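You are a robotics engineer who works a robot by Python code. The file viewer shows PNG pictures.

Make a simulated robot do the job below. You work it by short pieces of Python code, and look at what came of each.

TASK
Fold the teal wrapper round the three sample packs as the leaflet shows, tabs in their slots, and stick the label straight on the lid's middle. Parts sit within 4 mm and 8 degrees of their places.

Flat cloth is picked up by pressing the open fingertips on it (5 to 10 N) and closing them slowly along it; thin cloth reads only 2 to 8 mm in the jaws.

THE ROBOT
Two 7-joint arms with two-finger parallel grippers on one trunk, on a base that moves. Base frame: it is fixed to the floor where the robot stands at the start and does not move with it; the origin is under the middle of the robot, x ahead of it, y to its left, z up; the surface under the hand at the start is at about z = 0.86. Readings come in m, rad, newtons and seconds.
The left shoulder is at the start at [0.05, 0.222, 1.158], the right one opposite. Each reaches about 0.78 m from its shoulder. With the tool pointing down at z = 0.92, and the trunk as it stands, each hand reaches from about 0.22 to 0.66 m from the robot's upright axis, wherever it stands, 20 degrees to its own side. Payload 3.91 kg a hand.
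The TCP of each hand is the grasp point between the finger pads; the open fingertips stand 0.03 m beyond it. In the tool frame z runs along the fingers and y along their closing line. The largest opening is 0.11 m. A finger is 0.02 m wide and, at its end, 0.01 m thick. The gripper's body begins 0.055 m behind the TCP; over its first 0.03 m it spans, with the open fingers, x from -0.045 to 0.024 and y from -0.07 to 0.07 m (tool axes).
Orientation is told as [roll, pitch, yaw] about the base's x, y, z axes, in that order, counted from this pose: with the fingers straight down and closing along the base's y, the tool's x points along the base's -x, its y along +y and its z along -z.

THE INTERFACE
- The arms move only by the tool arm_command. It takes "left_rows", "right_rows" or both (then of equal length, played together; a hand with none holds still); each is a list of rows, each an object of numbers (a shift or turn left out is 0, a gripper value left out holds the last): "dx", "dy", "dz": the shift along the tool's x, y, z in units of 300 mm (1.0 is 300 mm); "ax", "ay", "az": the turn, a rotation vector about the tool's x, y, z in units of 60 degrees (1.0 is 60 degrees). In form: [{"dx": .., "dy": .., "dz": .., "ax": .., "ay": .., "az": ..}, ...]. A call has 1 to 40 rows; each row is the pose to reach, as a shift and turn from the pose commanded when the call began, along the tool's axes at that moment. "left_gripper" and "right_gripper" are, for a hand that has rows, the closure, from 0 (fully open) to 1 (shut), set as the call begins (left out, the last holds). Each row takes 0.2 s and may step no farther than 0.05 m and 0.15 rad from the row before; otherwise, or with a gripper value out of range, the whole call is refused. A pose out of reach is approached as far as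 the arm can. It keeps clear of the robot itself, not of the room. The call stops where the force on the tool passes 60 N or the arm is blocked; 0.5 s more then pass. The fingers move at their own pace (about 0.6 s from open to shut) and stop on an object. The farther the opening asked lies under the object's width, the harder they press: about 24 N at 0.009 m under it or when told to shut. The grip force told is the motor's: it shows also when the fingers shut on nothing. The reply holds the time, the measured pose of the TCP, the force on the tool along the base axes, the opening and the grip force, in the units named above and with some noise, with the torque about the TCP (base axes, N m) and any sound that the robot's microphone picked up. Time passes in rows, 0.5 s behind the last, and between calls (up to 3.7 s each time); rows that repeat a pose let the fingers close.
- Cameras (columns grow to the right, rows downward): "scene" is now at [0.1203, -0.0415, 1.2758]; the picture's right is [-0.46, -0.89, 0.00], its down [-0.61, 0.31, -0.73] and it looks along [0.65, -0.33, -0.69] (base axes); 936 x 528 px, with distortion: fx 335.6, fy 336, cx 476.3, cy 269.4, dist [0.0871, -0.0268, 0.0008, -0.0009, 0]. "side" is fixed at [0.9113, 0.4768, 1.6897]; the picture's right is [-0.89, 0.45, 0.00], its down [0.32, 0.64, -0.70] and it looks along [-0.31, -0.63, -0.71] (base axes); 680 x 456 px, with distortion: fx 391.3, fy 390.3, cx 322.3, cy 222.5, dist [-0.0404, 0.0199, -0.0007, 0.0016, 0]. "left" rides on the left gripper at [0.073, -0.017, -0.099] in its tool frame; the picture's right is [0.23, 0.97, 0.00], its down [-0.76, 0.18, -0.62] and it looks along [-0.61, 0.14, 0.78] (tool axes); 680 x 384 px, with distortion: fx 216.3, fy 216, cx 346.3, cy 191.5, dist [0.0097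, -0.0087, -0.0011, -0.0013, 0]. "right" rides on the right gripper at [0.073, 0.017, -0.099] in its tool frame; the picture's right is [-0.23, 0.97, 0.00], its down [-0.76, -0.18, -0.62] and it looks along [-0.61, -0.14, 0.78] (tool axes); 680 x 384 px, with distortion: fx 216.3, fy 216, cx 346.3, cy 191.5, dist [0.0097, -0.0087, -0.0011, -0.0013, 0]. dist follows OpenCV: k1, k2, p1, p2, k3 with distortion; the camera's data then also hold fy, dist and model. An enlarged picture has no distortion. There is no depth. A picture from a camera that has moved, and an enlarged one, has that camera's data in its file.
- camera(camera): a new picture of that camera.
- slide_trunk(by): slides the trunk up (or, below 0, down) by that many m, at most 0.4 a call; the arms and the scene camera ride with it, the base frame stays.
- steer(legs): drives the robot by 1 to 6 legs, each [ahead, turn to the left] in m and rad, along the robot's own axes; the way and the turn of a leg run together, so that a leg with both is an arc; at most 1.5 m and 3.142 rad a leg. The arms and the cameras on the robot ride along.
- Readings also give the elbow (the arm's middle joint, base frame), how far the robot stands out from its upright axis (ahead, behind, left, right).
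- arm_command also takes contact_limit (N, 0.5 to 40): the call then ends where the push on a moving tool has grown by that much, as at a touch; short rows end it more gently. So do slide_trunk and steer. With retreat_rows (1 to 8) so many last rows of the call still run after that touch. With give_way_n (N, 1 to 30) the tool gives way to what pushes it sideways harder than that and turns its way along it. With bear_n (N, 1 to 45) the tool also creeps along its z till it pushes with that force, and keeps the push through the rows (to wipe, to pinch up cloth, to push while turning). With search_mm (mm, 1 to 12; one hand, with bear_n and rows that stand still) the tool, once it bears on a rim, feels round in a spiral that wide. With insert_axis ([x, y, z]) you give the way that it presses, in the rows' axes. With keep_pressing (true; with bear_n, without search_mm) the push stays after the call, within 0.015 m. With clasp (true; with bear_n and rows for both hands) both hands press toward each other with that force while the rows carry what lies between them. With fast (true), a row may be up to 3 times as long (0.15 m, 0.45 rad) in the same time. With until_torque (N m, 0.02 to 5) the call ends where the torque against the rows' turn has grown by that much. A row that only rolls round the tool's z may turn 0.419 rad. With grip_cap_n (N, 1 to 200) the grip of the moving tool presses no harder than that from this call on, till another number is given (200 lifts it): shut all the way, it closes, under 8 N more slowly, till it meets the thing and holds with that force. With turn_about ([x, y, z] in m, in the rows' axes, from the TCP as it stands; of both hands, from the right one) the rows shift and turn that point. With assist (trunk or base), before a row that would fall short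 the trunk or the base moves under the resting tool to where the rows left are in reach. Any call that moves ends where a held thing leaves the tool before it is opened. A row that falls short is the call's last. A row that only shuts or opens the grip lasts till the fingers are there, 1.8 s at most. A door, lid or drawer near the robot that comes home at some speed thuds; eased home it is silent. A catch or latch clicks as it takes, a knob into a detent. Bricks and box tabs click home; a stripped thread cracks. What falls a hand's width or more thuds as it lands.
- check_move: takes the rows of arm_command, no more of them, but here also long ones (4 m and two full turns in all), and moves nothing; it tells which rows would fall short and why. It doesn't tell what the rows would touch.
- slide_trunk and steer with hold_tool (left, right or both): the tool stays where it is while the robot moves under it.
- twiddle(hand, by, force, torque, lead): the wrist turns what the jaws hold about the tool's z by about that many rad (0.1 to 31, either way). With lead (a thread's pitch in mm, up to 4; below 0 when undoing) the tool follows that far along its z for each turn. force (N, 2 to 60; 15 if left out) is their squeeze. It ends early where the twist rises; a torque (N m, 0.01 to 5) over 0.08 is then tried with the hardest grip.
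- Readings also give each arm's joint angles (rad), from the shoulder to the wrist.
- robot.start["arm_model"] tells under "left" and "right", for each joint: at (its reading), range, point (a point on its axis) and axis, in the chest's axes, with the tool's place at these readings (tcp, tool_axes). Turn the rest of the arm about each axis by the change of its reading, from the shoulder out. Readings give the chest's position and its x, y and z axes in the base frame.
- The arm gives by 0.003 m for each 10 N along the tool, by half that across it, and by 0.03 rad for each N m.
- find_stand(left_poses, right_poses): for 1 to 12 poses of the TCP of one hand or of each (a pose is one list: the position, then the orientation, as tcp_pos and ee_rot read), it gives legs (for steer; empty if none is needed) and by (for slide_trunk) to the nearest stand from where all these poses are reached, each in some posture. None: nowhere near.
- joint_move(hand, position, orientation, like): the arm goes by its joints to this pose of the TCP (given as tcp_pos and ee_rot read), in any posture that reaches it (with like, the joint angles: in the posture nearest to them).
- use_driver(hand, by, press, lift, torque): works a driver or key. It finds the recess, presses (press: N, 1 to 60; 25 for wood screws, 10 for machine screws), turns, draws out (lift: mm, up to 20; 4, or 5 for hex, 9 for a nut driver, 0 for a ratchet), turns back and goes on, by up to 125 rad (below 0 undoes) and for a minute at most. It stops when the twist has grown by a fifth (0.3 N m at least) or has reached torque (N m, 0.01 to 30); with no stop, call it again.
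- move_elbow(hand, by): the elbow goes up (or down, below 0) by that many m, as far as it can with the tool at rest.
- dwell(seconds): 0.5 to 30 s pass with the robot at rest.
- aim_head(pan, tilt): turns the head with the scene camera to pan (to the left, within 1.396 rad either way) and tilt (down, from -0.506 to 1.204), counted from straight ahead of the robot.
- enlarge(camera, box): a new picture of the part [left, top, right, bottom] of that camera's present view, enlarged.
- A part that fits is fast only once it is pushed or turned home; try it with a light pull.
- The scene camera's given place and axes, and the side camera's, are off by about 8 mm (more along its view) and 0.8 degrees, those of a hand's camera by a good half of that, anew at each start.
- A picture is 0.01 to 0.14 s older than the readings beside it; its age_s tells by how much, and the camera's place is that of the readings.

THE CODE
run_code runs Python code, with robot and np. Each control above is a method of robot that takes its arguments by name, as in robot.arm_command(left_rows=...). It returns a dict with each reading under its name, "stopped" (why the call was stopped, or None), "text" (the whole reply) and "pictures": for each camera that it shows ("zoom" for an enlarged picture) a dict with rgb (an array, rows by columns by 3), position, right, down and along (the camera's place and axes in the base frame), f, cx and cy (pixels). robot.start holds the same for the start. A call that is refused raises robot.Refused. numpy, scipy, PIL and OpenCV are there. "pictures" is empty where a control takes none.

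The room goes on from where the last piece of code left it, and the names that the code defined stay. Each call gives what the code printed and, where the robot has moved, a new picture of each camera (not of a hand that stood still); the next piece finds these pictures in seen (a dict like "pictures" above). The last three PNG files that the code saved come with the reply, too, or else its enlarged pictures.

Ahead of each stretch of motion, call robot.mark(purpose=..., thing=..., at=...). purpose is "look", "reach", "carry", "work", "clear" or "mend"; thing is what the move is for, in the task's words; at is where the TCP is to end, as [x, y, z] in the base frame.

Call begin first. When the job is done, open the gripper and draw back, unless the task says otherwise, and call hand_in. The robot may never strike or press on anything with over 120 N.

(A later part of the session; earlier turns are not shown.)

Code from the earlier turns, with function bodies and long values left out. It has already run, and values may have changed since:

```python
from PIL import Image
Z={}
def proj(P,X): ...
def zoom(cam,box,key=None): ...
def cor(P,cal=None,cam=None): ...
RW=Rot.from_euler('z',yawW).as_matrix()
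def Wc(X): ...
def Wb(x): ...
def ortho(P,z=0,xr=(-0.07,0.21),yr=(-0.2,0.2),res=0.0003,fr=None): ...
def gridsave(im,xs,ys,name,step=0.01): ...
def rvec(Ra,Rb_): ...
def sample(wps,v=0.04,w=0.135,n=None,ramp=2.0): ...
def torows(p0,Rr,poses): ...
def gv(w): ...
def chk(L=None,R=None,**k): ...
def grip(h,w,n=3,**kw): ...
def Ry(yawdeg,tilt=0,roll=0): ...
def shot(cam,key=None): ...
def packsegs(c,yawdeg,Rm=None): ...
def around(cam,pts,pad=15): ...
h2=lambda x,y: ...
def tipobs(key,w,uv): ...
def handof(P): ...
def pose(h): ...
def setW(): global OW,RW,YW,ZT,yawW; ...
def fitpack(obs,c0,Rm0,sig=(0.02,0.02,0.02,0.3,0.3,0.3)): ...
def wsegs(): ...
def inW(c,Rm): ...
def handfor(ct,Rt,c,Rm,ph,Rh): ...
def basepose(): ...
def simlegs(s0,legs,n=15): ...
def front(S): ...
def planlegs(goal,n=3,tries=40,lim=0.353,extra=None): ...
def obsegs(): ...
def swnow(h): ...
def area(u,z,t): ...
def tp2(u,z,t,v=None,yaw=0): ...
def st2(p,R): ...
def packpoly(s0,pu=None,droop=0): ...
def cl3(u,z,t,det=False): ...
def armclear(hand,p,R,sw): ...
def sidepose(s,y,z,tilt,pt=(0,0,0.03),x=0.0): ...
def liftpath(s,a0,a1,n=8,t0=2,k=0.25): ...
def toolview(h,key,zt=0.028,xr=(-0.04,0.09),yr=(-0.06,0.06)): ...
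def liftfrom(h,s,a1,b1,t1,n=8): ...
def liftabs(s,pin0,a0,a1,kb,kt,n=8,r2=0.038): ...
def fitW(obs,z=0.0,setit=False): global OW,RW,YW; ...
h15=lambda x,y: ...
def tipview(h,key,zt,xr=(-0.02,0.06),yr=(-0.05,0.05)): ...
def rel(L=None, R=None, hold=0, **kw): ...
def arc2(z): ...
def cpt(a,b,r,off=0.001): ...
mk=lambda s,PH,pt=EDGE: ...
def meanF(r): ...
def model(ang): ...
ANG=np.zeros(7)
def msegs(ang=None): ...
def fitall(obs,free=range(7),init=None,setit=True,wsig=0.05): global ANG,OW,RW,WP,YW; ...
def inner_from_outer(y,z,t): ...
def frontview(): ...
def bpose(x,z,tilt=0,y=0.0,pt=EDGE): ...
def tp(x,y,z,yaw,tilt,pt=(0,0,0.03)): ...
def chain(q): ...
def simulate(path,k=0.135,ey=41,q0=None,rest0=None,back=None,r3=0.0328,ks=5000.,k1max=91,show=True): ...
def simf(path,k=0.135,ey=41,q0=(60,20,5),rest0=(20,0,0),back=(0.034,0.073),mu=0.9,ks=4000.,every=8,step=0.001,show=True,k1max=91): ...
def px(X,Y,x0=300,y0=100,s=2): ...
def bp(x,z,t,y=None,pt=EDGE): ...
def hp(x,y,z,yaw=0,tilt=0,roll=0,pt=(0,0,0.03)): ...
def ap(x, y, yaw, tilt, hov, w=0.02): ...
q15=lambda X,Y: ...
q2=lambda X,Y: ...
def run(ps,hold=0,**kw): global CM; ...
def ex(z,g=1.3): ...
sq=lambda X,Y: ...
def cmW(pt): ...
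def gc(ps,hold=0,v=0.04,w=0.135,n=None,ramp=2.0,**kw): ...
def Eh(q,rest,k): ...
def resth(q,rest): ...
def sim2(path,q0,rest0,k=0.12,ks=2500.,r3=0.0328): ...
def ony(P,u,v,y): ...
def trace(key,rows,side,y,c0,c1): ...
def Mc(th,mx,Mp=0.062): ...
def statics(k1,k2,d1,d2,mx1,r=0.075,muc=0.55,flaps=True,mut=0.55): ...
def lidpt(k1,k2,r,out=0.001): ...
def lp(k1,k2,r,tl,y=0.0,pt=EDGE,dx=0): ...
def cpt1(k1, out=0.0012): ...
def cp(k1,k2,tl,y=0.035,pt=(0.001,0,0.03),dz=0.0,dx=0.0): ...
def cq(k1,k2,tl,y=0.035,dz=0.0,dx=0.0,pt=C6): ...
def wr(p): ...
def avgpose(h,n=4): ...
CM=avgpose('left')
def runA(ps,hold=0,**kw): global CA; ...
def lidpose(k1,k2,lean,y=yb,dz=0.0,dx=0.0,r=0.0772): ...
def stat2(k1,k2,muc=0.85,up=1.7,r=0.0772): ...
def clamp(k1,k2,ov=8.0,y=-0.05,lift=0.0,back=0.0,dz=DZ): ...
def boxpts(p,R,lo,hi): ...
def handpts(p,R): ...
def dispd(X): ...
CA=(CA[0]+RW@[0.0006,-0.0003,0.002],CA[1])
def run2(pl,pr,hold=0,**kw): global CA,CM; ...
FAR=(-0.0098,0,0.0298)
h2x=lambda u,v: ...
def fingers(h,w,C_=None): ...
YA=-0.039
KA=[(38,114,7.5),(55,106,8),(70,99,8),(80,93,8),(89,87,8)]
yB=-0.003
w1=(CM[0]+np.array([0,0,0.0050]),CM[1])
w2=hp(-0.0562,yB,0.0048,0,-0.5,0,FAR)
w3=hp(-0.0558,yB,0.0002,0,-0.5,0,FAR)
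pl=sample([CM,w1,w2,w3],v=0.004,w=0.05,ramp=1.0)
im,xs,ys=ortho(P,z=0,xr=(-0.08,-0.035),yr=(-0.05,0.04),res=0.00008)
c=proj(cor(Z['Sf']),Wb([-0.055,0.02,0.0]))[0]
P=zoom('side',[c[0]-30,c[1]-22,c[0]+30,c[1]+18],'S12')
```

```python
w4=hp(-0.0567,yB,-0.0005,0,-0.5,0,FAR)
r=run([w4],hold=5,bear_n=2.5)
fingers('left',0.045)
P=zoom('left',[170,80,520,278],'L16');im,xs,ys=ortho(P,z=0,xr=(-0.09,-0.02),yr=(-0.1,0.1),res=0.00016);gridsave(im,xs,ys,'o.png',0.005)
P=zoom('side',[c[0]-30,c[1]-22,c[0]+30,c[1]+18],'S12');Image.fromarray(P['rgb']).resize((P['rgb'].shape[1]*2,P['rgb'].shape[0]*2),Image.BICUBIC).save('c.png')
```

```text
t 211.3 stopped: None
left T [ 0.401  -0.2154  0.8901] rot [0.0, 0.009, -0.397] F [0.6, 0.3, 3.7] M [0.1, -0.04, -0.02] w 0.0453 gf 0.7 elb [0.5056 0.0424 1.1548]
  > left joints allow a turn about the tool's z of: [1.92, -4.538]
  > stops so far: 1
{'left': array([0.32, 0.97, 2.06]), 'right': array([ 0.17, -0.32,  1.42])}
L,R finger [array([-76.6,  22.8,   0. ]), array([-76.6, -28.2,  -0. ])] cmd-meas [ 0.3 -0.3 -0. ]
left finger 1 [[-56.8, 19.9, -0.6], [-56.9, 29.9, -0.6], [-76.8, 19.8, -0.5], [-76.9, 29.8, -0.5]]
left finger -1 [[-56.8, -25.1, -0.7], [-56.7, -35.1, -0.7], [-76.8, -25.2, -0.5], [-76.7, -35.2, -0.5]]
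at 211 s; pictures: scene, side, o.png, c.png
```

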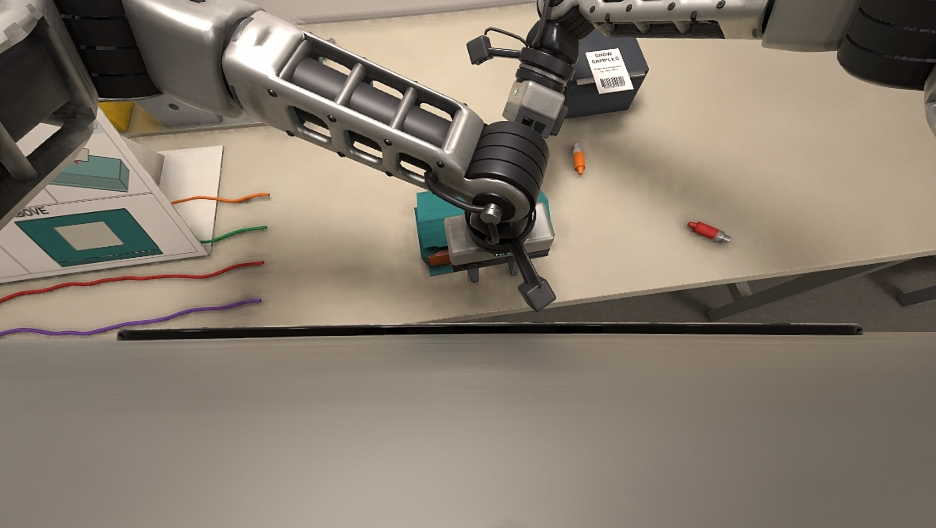

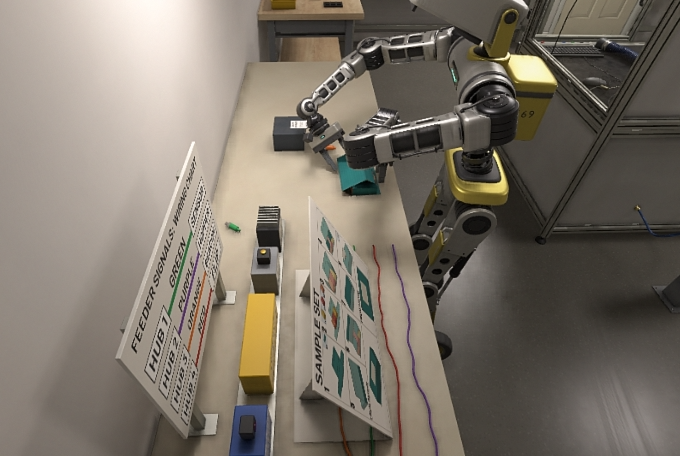

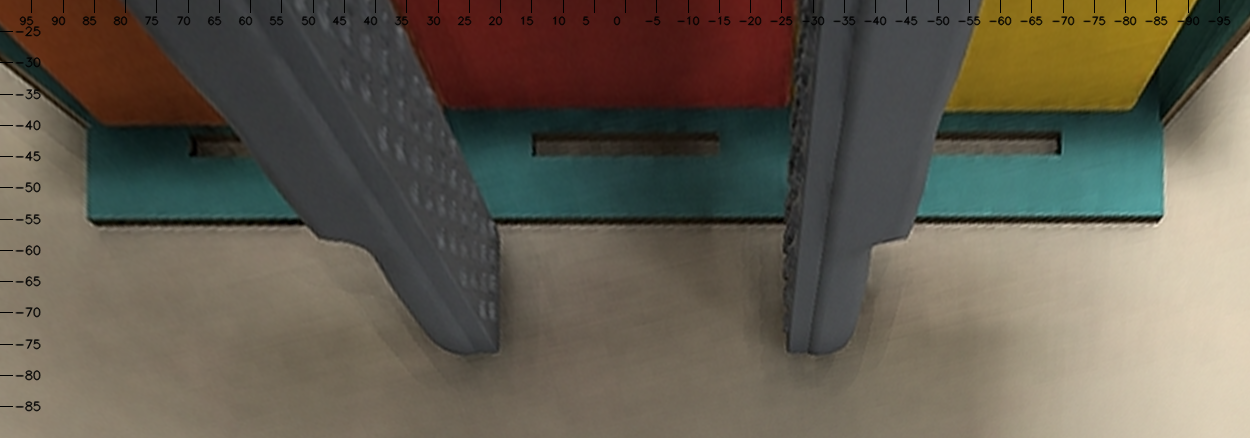

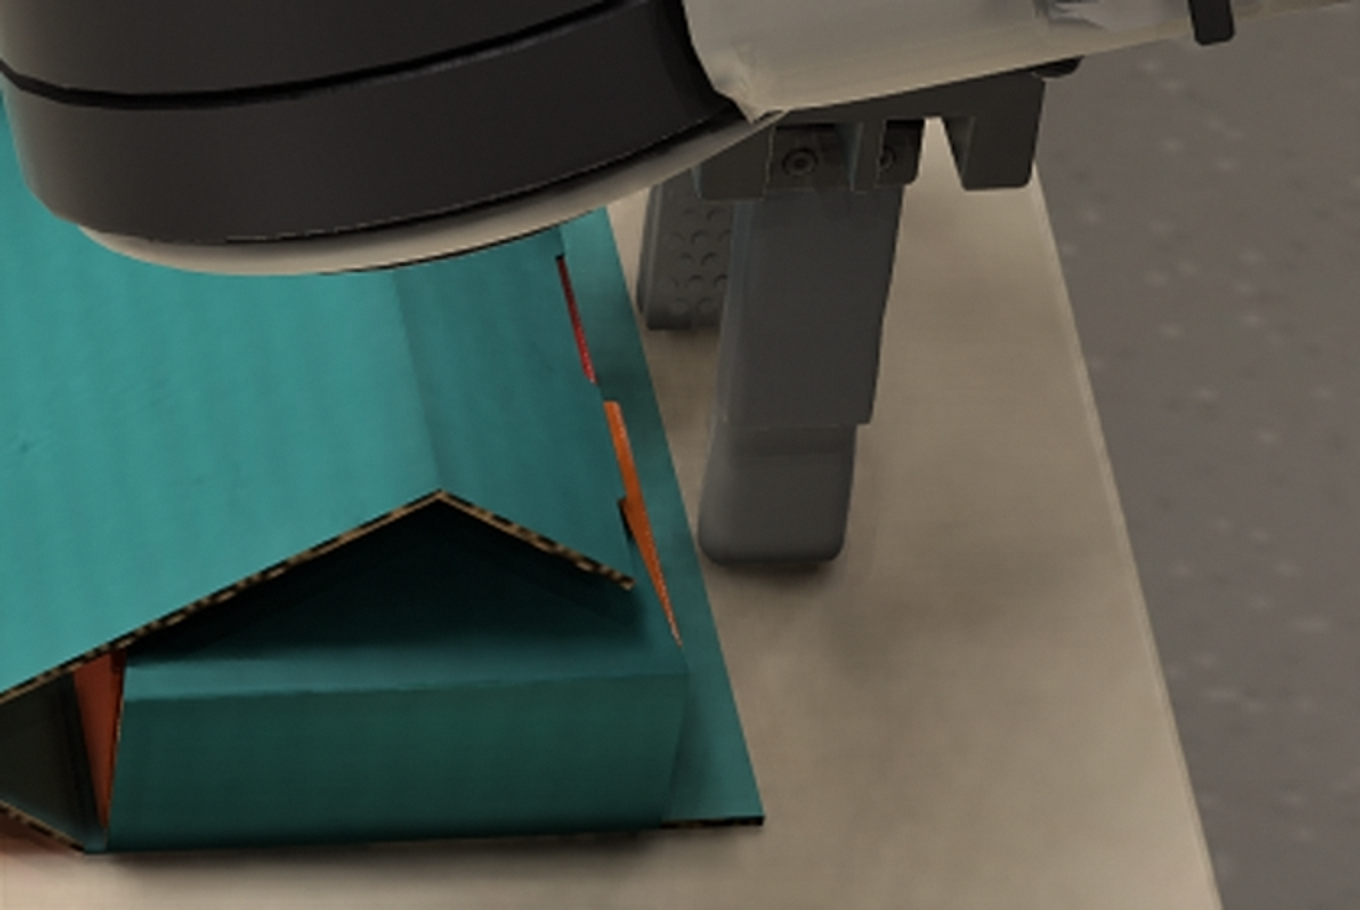

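```python
BK=-0.0015
wp=[clamp(37,114.3,7.5,y=YA)]+[clamp(*c_,y=YA,back=BK) for c_ in KA[1:3]]
pa=sample([CA]+wp,v=0.004,w=0.045)
print(len(pa),robot.check_move(right_rows=torows(*CA,pa))['text'])
robot.mark(purpose='work',thing='back wall and lid of the teal wrapper',at=[float(x) for x in wp[-1][0]])
r=runA(pa,hold=2)
def look(k):
    c=proj(cor(Z['Sf']),Wb([0,0.03,0.025]))[0]
    P=zoom('side',[c[0]-42,c[1]-30,c[0]+42,c[1]+26],'S'+k);Image.fromarray(P['rgb']).resize((P['rgb'].shape[1]*2,P['rgb'].shape[0]*2),Image.BICUBIC).save('c.png')
    P=zoom('left',[170,80,520,278],'L'+k);Image.fromarray(P['rgb']).resize((P['rgb'].shape[1]*2,P['rgb'].shape[0]*2),Image.BICUBIC).save('a.png')
look('20')
```

```text
13 every row is in reach
t 214.4 stopped: None
right T [ 0.5024 -0.2492  0.9268] rot [-0.361, 0.378, -2.111] F [2.2, -0.1, 0.1] M [0.03, -0.02, -0.04] w 0.0598 gf 0.1 elb [ 0.4079 -0.543   1.1992]
  > right joints allow a turn about the tool's z of: [4.189, -2.269]
  > stops so far: 1
{'left': array([-0.64,  0.35,  2.98]), 'right': array([1.64, 0.82, 0.91])}
A edge [ 26.5 -20.4  43.2] cmd-meas [-0.6 -1.   0.9]
at 214 s; pictures: scene, right, side, c.png, a.png
```

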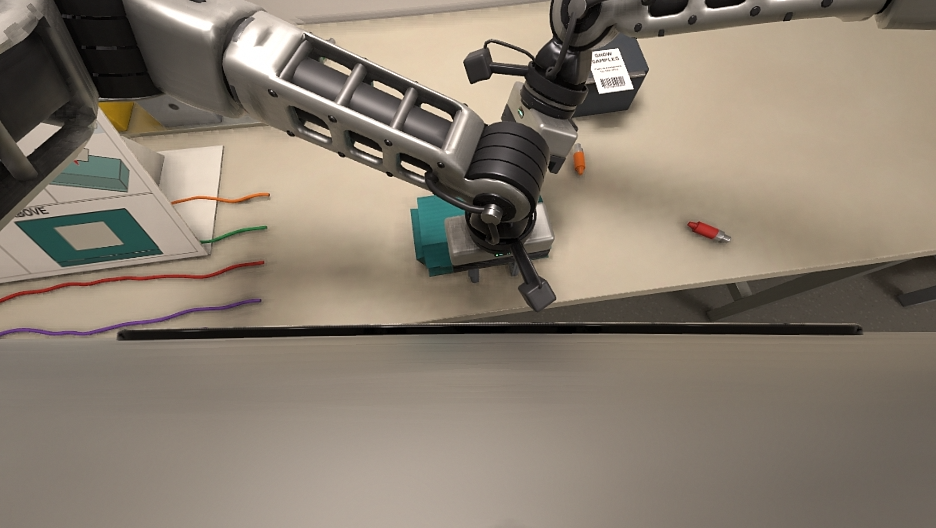

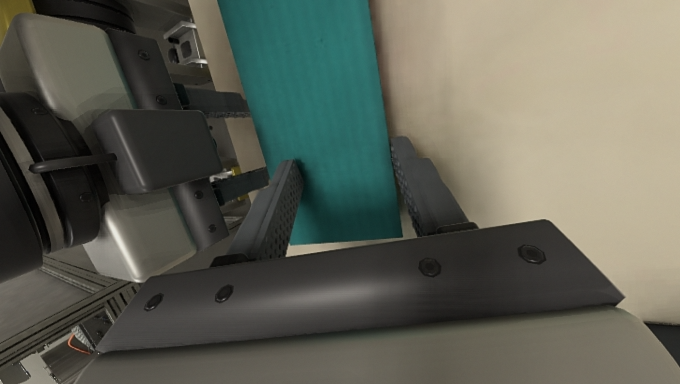

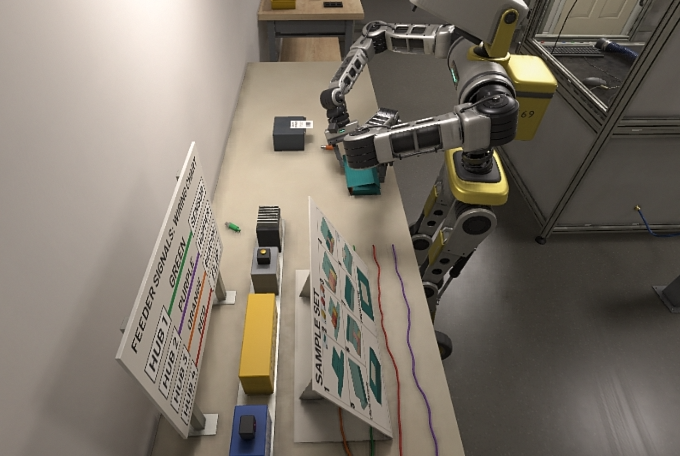

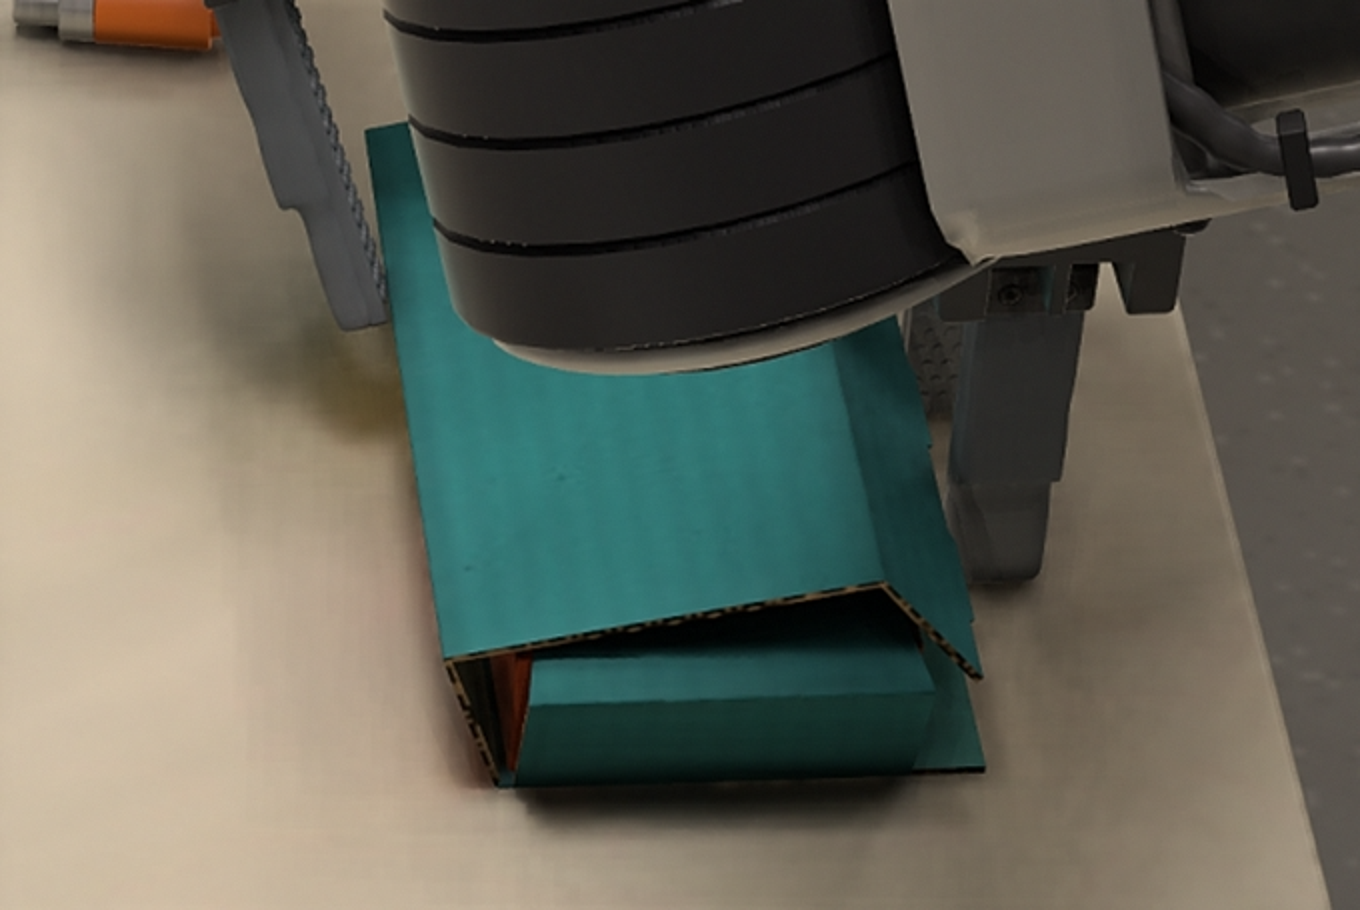

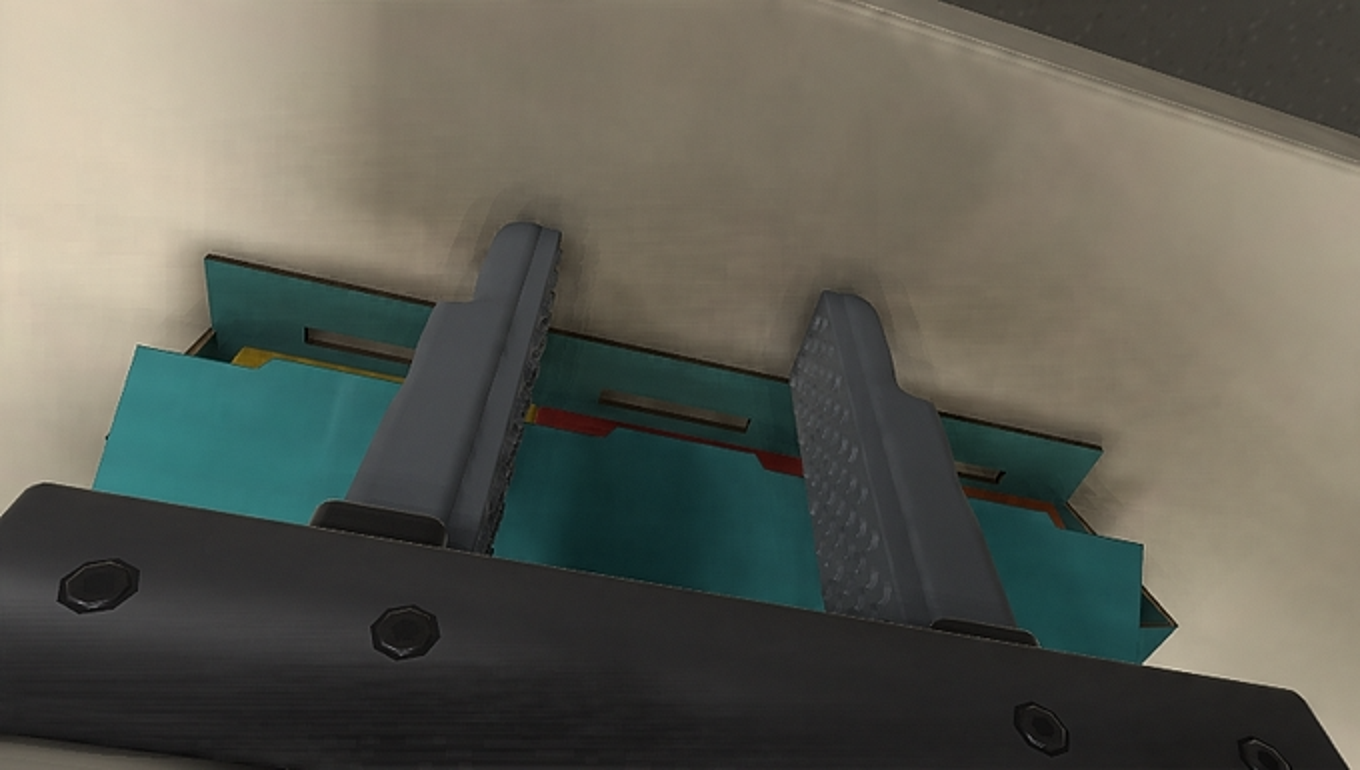

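```python
P=zoom('scene',[385,165,595,300],'C20');Image.fromarray(P['rgb']).save('b.png')
obs={'L20':{'frontR':h2x(205,257),'frontL':h2x(1102,449),'cRfo':h2x(105,438),'cLfo':h2x(1178,626),'k3Ro':h2x(136,346),'k3Lo':h2x(1143,545)},
'S20':{'k1Lo':h2x(443,659),'k2Lo':h2x(884,581),'k3Lo':h2x(984,677),'frontL':h2x(985,767),'k1Ro':h2x(365,130),'cLfo':h2x(932,692),'cLbo':h2x(530,705)}}
fitall(obs,free=[0,2,4,5,6],setit=False)
P=zoom('right',[200,100,520,280],'R20');Image.fromarray(P['rgb']).resize((P['rgb'].shape[1]*2,P['rgb'].shape[0]*2),Image.BICUBIC).save('a.png')
```

```text
shift [-40.4 -26.9] yaw 9.16 ang [ 71.4  86.5  89.6  91.7  69.5 100.1  60. ] res [-2.4, 0.0, 0.5, 2.8, -0.2, 1.2, -0.4, 2.2, -1.7, -0.1, -0.3, 2.1, -1.1, 0.4, 1.5, 1.5, 0.3, 1.9, 1.3, 1.4, 0.7, -0.2, 2.9, 0.4, 0.1, -0.1]
at 214 s; pictures: b.png, a.png
```

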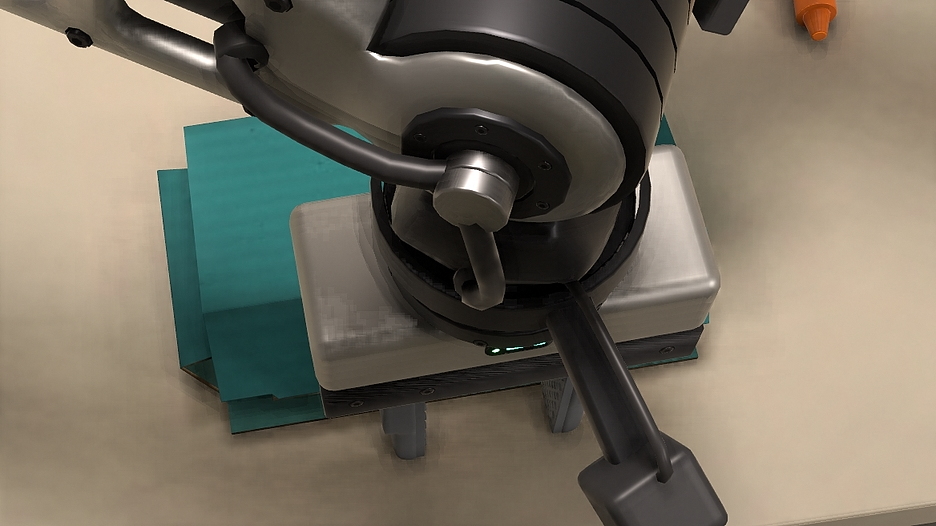

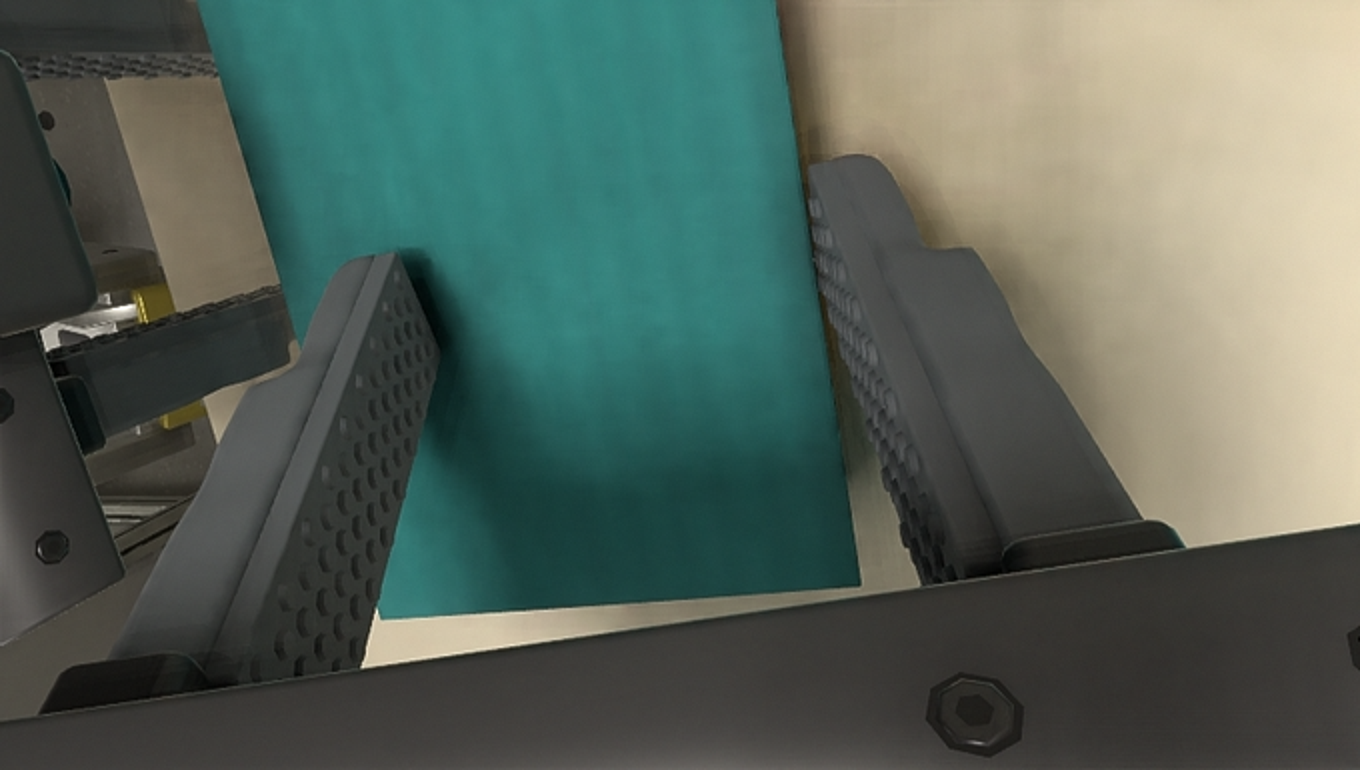

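```python
fitall(obs,free=[0,2,4,5,6])
fingers('right',0.06,CA);fingers('right',0.06);fingers('left',0.045)
wp=[clamp(80,93,8,y=YA),clamp(89,87,8,y=YA)]
pa=sample([CA]+wp,v=0.003,w=0.04)
print(len(pa),robot.check_move(right_rows=torows(*CA,pa))['text'])
robot.mark(purpose='work',thing='back wall and lid of the teal wrapper',at=[float(x) for x in wp[-1][0]])
r=runA(pa,hold=3,contact_limit=10)
fingers('right',0.06)
look('21')
```

```text
shift [-40.4 -26.9] yaw 9.16 ang [ 71.4  86.5  89.6  91.7  69.5 100.1  60. ] res [-2.4, 0.0, 0.5, 2.8, -0.2, 1.2, -0.4, 2.2, -1.7, -0.1, -0.3, 2.1, -1.1, 0.4, 1.5, 1.5, 0.3, 1.9, 1.3, 1.4, 0.7, -0.2, 2.9, 0.4, 0.1, -0.1]
right finger 1 [[53.9, -38.5, 26.6], [63.3, -38.3, 23.4], [56.1, -20.0, 34.0], [65.5, -19.9, 30.8]]
right finger -1 [[-2.8, -39.5, 46.2], [-12.3, -39.7, 49.4], [-0.6, -21.0, 53.5], [-10.1, -21.2, 56.8]]
right finger 1 [[54.3, -37.5, 25.7], [63.7, -37.3, 22.4], [56.6, -19.0, 33.1], [66.0, -18.9, 29.8]]
right finger -1 [[-2.4, -38.3, 45.4], [-11.8, -38.5, 48.7], [-0.1, -19.9, 52.8], [-9.5, -20.0, 56.1]]
left finger 1 [[-55.9, 18.5, -0.6], [-56.0, 28.5, -0.6], [-75.9, 18.2, -0.5], [-76.0, 28.2, -0.5]]
left finger -1 [[-55.1, -26.5, -0.7], [-54.9, -36.5, -0.7], [-75.1, -26.8, -0.5], [-74.9, -36.8, -0.5]]
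7 every row is in reach
t 216.6 stopped: None
right T [ 0.4883 -0.2507  0.9239] rot [-0.226, 0.393, -2.077] F [2.7, -1.2, 0.1] M [0.0, -0.05, -0.01] w 0.0604 gf 1.9 elb [ 0.3976 -0.5584  1.2054]
  > right joints allow a turn about the tool's z of: [4.014, -2.443]
  > stops so far: 1
{'left': array([-1.31,  0.16,  3.11]), 'right': array([ 2.71, -0.29,  0.19])}
A edge [ 18.  -21.6  43.3] cmd-meas [-1.6  0.  -1.2]
right finger 1 [[45.7, -39.4, 29.2], [55.4, -39.5, 27.2], [47.3, -21.0, 36.8], [57.1, -21.0, 34.8]]
right finger -1 [[-13.0, -39.2, 41.6], [-22.8, -39.2, 43.7], [-11.4, -20.8, 49.2], [-21.2, -20.8, 51.3]]
at 217 s; pictures: scene, right, side, c.png, a.png
```

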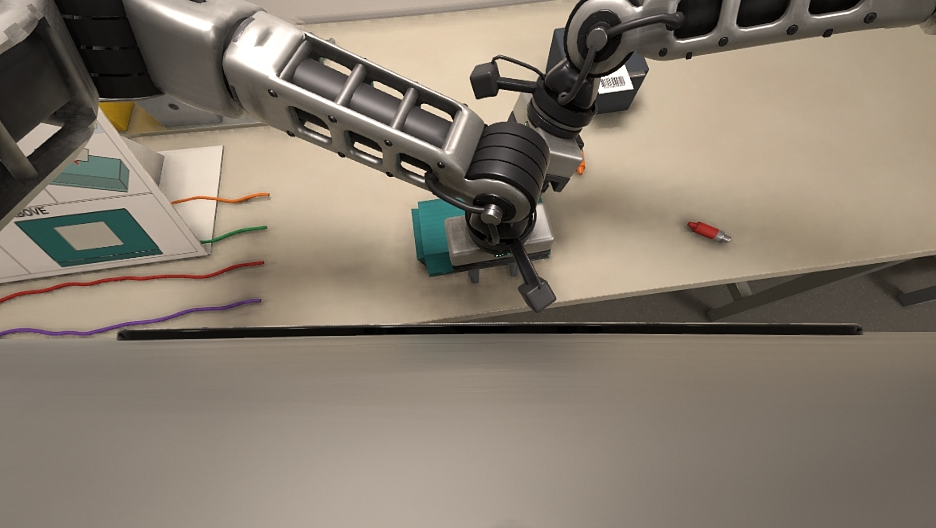

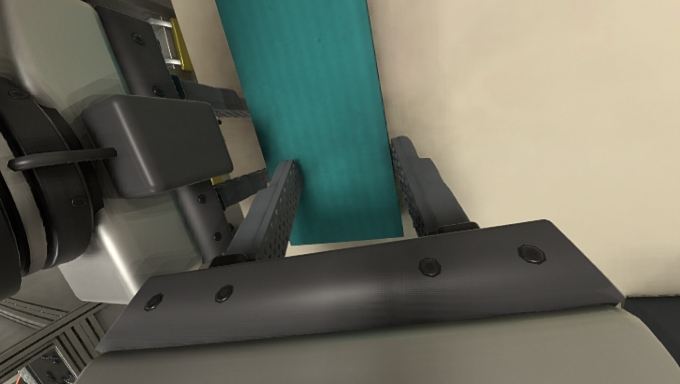

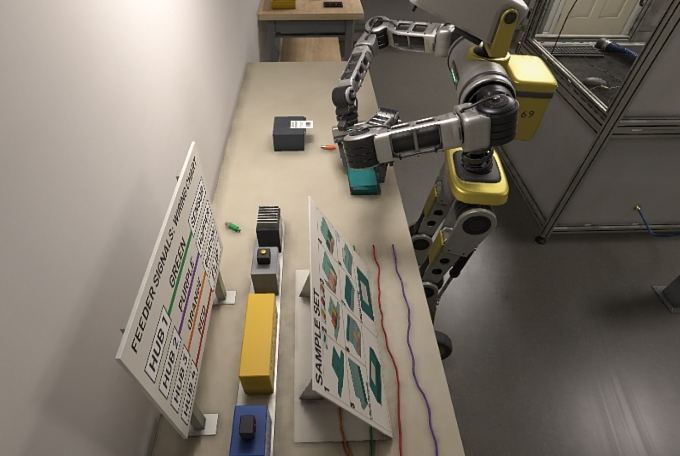

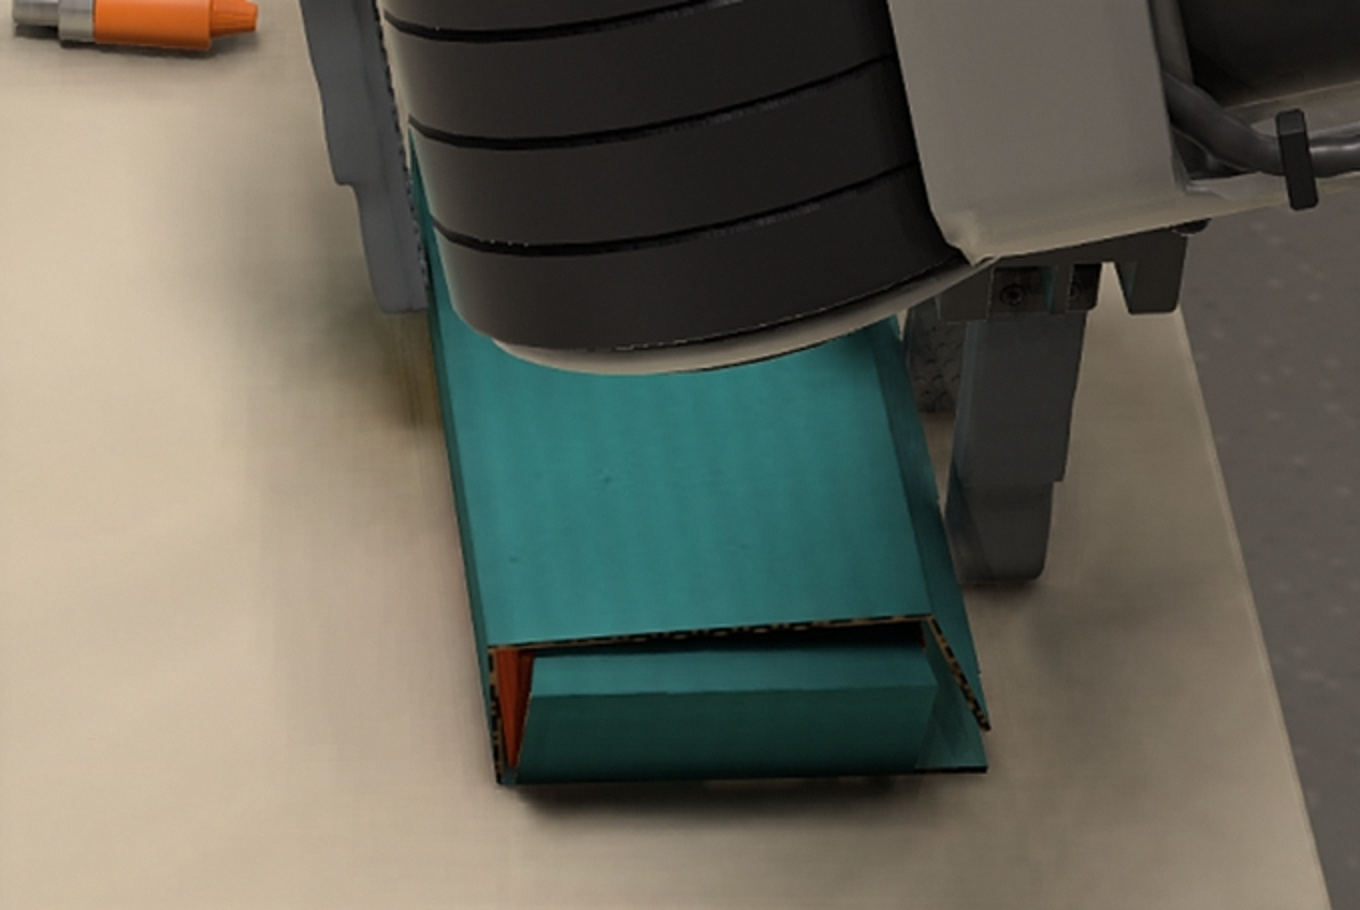

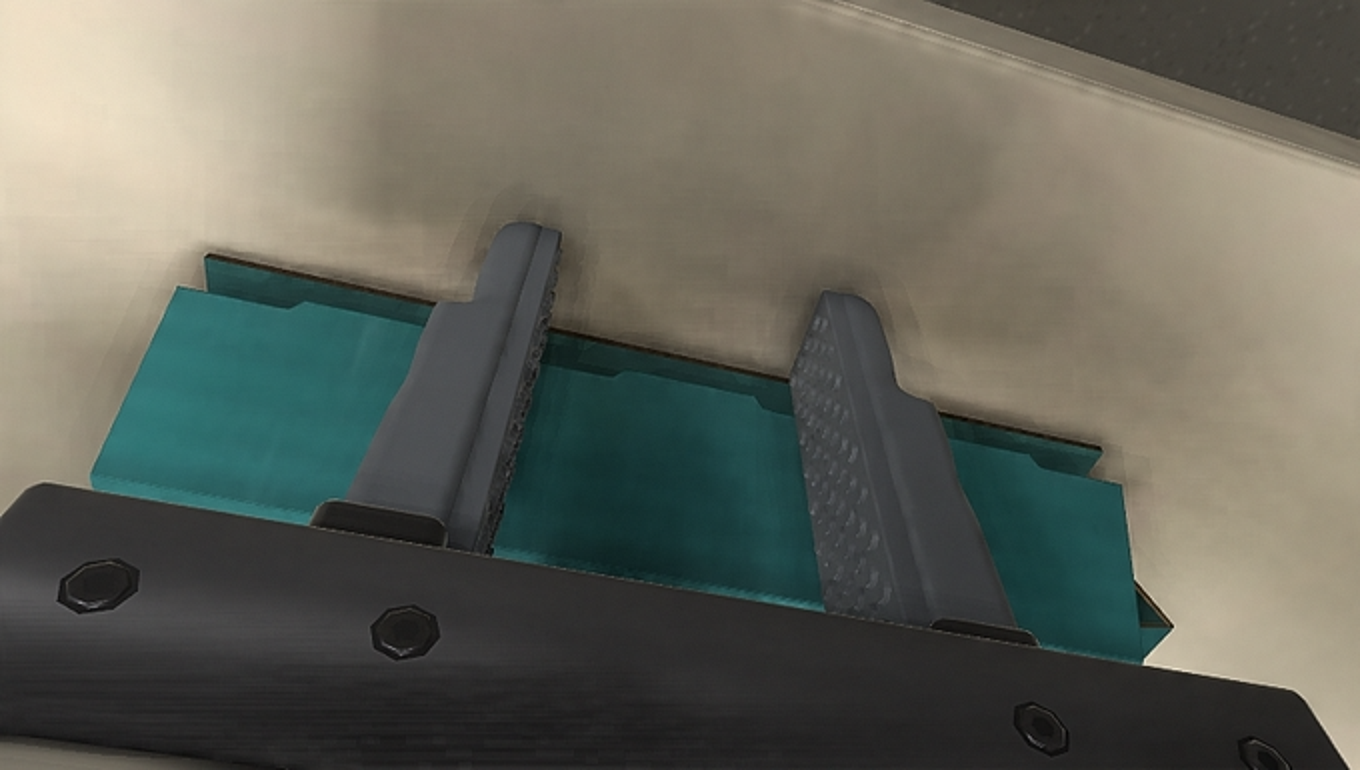

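```python
obs={'L21':{'frontR':h2x(205,256),'frontL':h2x(1102,449),'cLfo':h2x(1174,626),'k3Ro':h2x(176,286),'k3Lo':h2x(1123,485),'k2Ro':h2x(91,472)},
'S21':{'k1Lo':h2x(487,646),'k2Lo':h2x(933,615),'k3Lo':h2x(992,727),'frontL':h2x(987,767),'k1Ro':h2x(412,120),'cLfo':h2x(937,686),'cLbo':h2x(533,697)}}
fitall(obs,free=[0,4,5,6],setit=False)
fitall({'L21':obs['L21']},free=[0,4,5,6],init={4:86,5:89,6:70},setit=False)
fitall({'S21':obs['S21']},free=[0,4,5,6],setit=False)
fitall(obs,free=[0,4,5,6])
print(chain(np.radians(ANG[4:]))*1e3)
fingers('left',0.045);fingers('left',0.045,CM);fingers('right',0.06)
c=proj(cor(Z['Sf']),Wb([0,0.087,0.018]))[0]
P=zoom('side',[c[0]-24,c[1]-16,c[0]+24,c[1]+16],'S21z');Image.fromarray(P['rgb']).resize((P['rgb'].shape[1]*2,P['rgb'].shape[0]*2),Image.BICUBIC).save('c.png')
```

```text
shift [-41.5 -28. ] yaw 8.89 ang [73.1 86.5 89.6 91.7 82.7 94.7 65.9] res [-2.6, 0.8, 1.6, 3.7, 1.1, 3.8, -0.9, -0.3, -0.3, 1.6, -1.7, 0.8, -0.4, 0.1, 0.4, 1.7, 1.3, 2.7, 2.2, 0.1, -0.2, -1.6, 1.9, -0.2, 0.2, -0.5]
shift [-42.4 -27.8] yaw 9.23 ang [76.1 86.5 89.6 91.7 81.8 95.9 66.1] res [-2.8, 0.1, 3.4, 1.3, 0.1, 1.9, 0.1, 0.0, -0.1, -0.5, -0.3, 0.3]
shift [-40.9 -27.7] yaw 8.93 ang [73.1 86.5 89.6 91.7 83.5 93.  67.6] res [-0.5, 0.4, 0.6, -0.7, 0.3, 0.8, 0.8, 0.4, -0.6, -1.3, 0.5, 0.1, -1.2, -0.0]
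shift [-41.5 -28. ] yaw 8.89 ang [73.1 86.5 89.6 91.7 82.7 94.7 65.9] res [-2.6, 0.8, 1.6, 3.7, 1.1, 3.8, -0.9, -0.3, -0.3, 1.6, -1.7, 0.8, -0.4, 0.1, 0.4, 1.7, 1.3, 2.7, 2.2, 0.1, -0.2, -1.6, 1.9, -0.2, 0.2, -0.5]
[[ 42.6     -1.    ]
 [ 47.1113  34.1114]
 [-38.3007  37.9904]
 [-53.0303   8.6838]]
left finger 1 [[-55.7, 18.4, -1.2], [-55.9, 28.4, -1.2], [-75.7, 18.1, -1.0], [-75.9, 28.1, -1.0]]
left finger -1 [[-54.9, -26.6, -1.2], [-54.8, -36.6, -1.2], [-74.9, -26.9, -1.0], [-74.8, -36.9, -1.0]]
left finger 1 [[-54.1, 19.1, -0.7], [-54.3, 29.1, -0.7], [-74.1, 18.6, -0.5], [-74.3, 28.6, -0.5]]
left finger -1 [[-53.1, -25.9, -0.7], [-52.9, -35.9, -0.7], [-73.1, -26.4, -0.5], [-72.9, -36.4, -0.5]]
right finger 1 [[47.1, -38.2, 29.2], [56.9, -38.2, 27.2], [48.7, -19.8, 36.8], [58.5, -19.8, 34.8]]
right finger -1 [[-11.6, -38.3, 41.6], [-21.4, -38.3, 43.7], [-10.0, -19.9, 49.2], [-19.8, -19.9, 51.3]]
at 217 s; pictures: c.png
```

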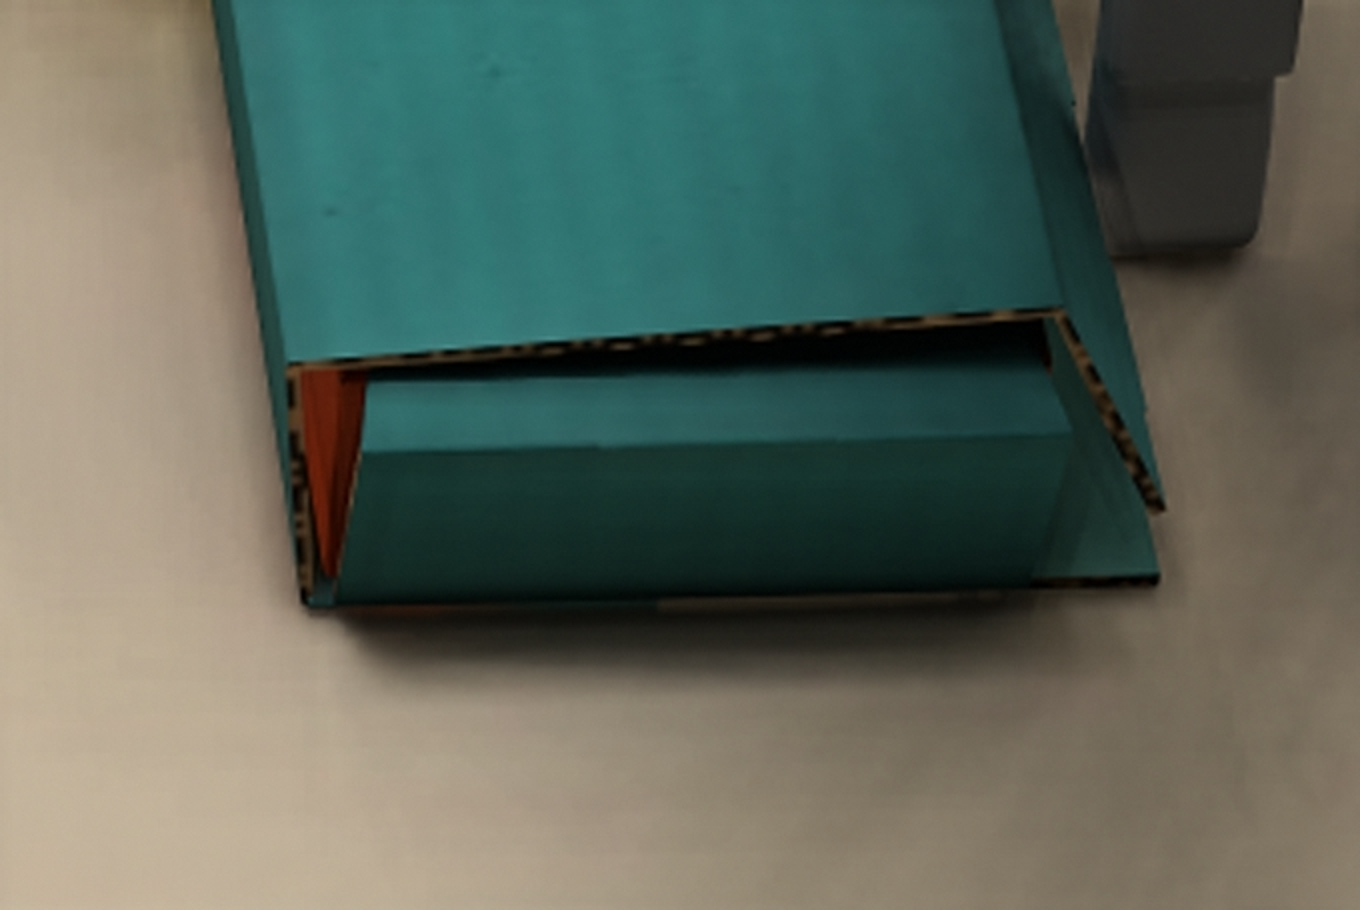

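```python
A1=(CA[0]+RW@np.array([-0.0052,0,0.0]),CA[1])
pa=sample([CA,A1],v=0.002,ramp=1.0)
for tl in(3,5,8):
    b1=hp(-0.0545,yB,0.0068,0,tl*0.6,0,FAR);b2=hp(-0.0462,yB,0.007,0,tl,0,FAR)
    pl=sample([CM,b1,b2],v=0.003,w=0.03,ramp=1.0)
    t=robot.check_move(left_rows=torows(*CM,[CM]*len(pa)+pl),right_rows=torows(*CA,pa+[A1]*len(pl)))['text'];print(tl,len(pa),len(pl),t)
    print(armclear('left',*b2,swnow('left')))
fingers('left',0.045,b1);fingers('left',0.045,b2)
```

```text
3 4 7 every row is in reach
(array([ 1.32,  0.15, -1.9 ,  1.97, -2.  ,  1.37, -1.07]), np.float64(0.54), array([0.508, 0.042, 1.158]), np.float64(0.177))
5 4 7 every row is in reach
(array([ 1.32,  0.14, -1.91,  1.99, -2.03,  1.39, -1.04]), np.float64(0.53), array([0.508, 0.039, 1.157]), np.float64(0.179))
8 4 7 every row is in reach
(array([ 1.32,  0.12, -1.93,  2.  , -2.09,  1.42, -0.99]), np.float64(0.51), array([0.507, 0.033, 1.156]), np.float64(0.183))
left finger 1 [[-54.3, 19.5, 6.6], [-54.3, 29.5, 6.6], [-74.2, 19.5, 4.9], [-74.2, 29.5, 4.9]]
left finger -1 [[-54.3, -25.5, 6.6], [-54.3, -35.5, 6.6], [-74.2, -25.5, 4.9], [-74.2, -35.5, 4.9]]
left finger 1 [[-46.0, 19.5, 6.8], [-46.0, 29.5, 6.8], [-65.8, 19.5, 4.0], [-65.8, 29.5, 4.0]]
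left finger -1 [[-46.0, -25.5, 6.8], [-46.0, -35.5, 6.8], [-65.8, -25.5, 4.0], [-65.8, -35.5, 4.0]]
at 217 s; pictures: scene, side
```

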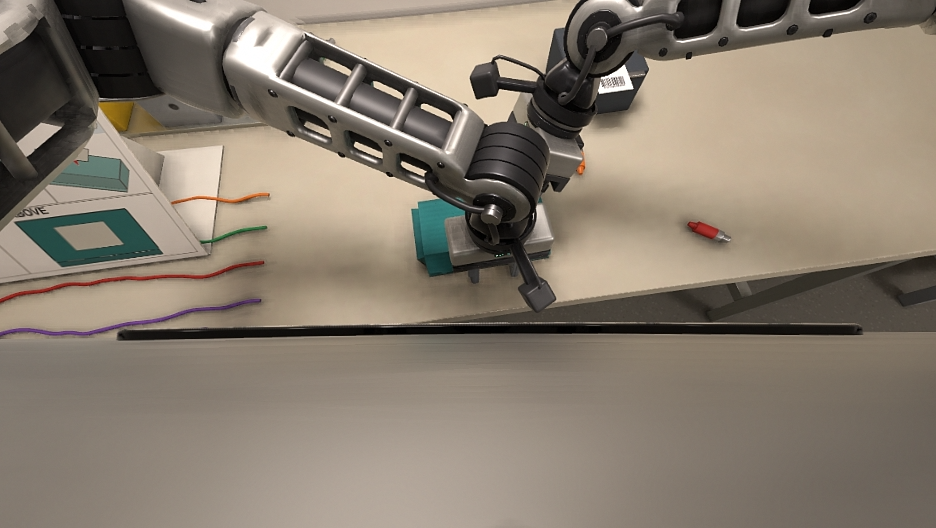

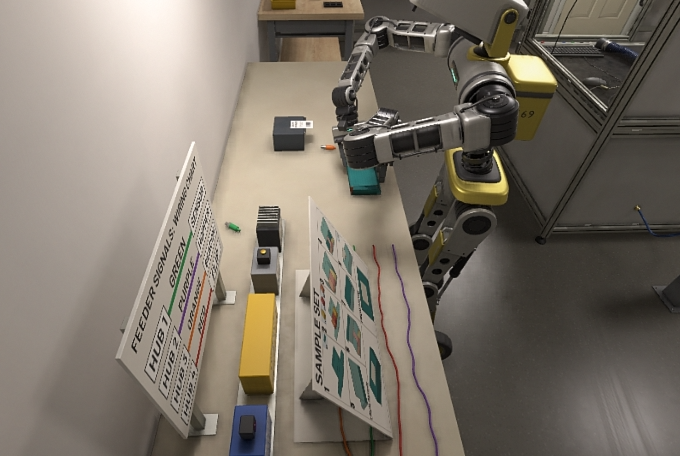

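```python
tl=5
b0=hp(-0.0558,yB,0.002,0,0.5,0,FAR);b1=hp(-0.0552,yB,0.0066,0,2.5,0,FAR);b2=hp(-0.0462,yB,0.007,0,tl,0,FAR)
pl=sample([CM,b0,b1,b2],v=0.003,w=0.03,ramp=1.0)
robot.mark(purpose='work',thing='front wall of the teal wrapper',at=[float(x) for x in b2[0]])
r=run2([CM]*len(pa)+pl,pa,hold=3)
fingers('left',0.045);fingers('right',0.06)
look('22')
```

```text
t 219.5 stopped: None
left T [ 0.4057 -0.2138  0.8957] rot [-0.007, -0.086, -0.422] F [-0.1, 0.2, 0.1] M [-0.03, 0.02, 0.0] w 0.0453 gf 0.1 elb [0.5088 0.0389 1.1642]
right T [ 0.4838 -0.2492  0.9251] rot [-0.228, 0.393, -2.079] F [0.8, -0.8, 0.4] M [-0.03, -0.04, -0.01] w 0.0594 gf 0.4 elb [ 0.3979 -0.5608  1.2043]
  > left joints allow a turn about the tool's z of: [2.094, -4.538]
  > right joints allow a turn about the tool's z of: [4.014, -2.443]
  > stops so far: 1
{'left': array([-0.98, -0.23, -0.06]), 'right': array([ 1.29, -0.29,  0.69])}
left tip [-57.2  -4.7   4.5] cmd-meas [1.2 1.5 1.4]
right tip [ 13.  -28.   38.1] cmd-meas [-1.4 -1.  -0. ]
left finger 1 [[-47.2, 17.8, 5.3], [-47.2, 27.8, 5.2], [-67.1, 17.8, 3.5], [-67.1, 27.8, 3.5]]
left finger -1 [[-47.2, -27.2, 5.5], [-47.2, -37.2, 5.6], [-67.1, -27.2, 3.8], [-67.1, -37.2, 3.8]]
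right finger 1 [[41.6, -37.1, 28.0], [51.4, -37.0, 25.9], [43.2, -18.7, 35.7], [52.9, -18.6, 33.6]]
right finger -1 [[-17.1, -37.3, 40.6], [-26.9, -37.3, 42.7], [-15.5, -18.8, 48.2], [-25.3, -18.9, 50.3]]
at 220 s; pictures: scene, right, left, side, c.png, a.png
```

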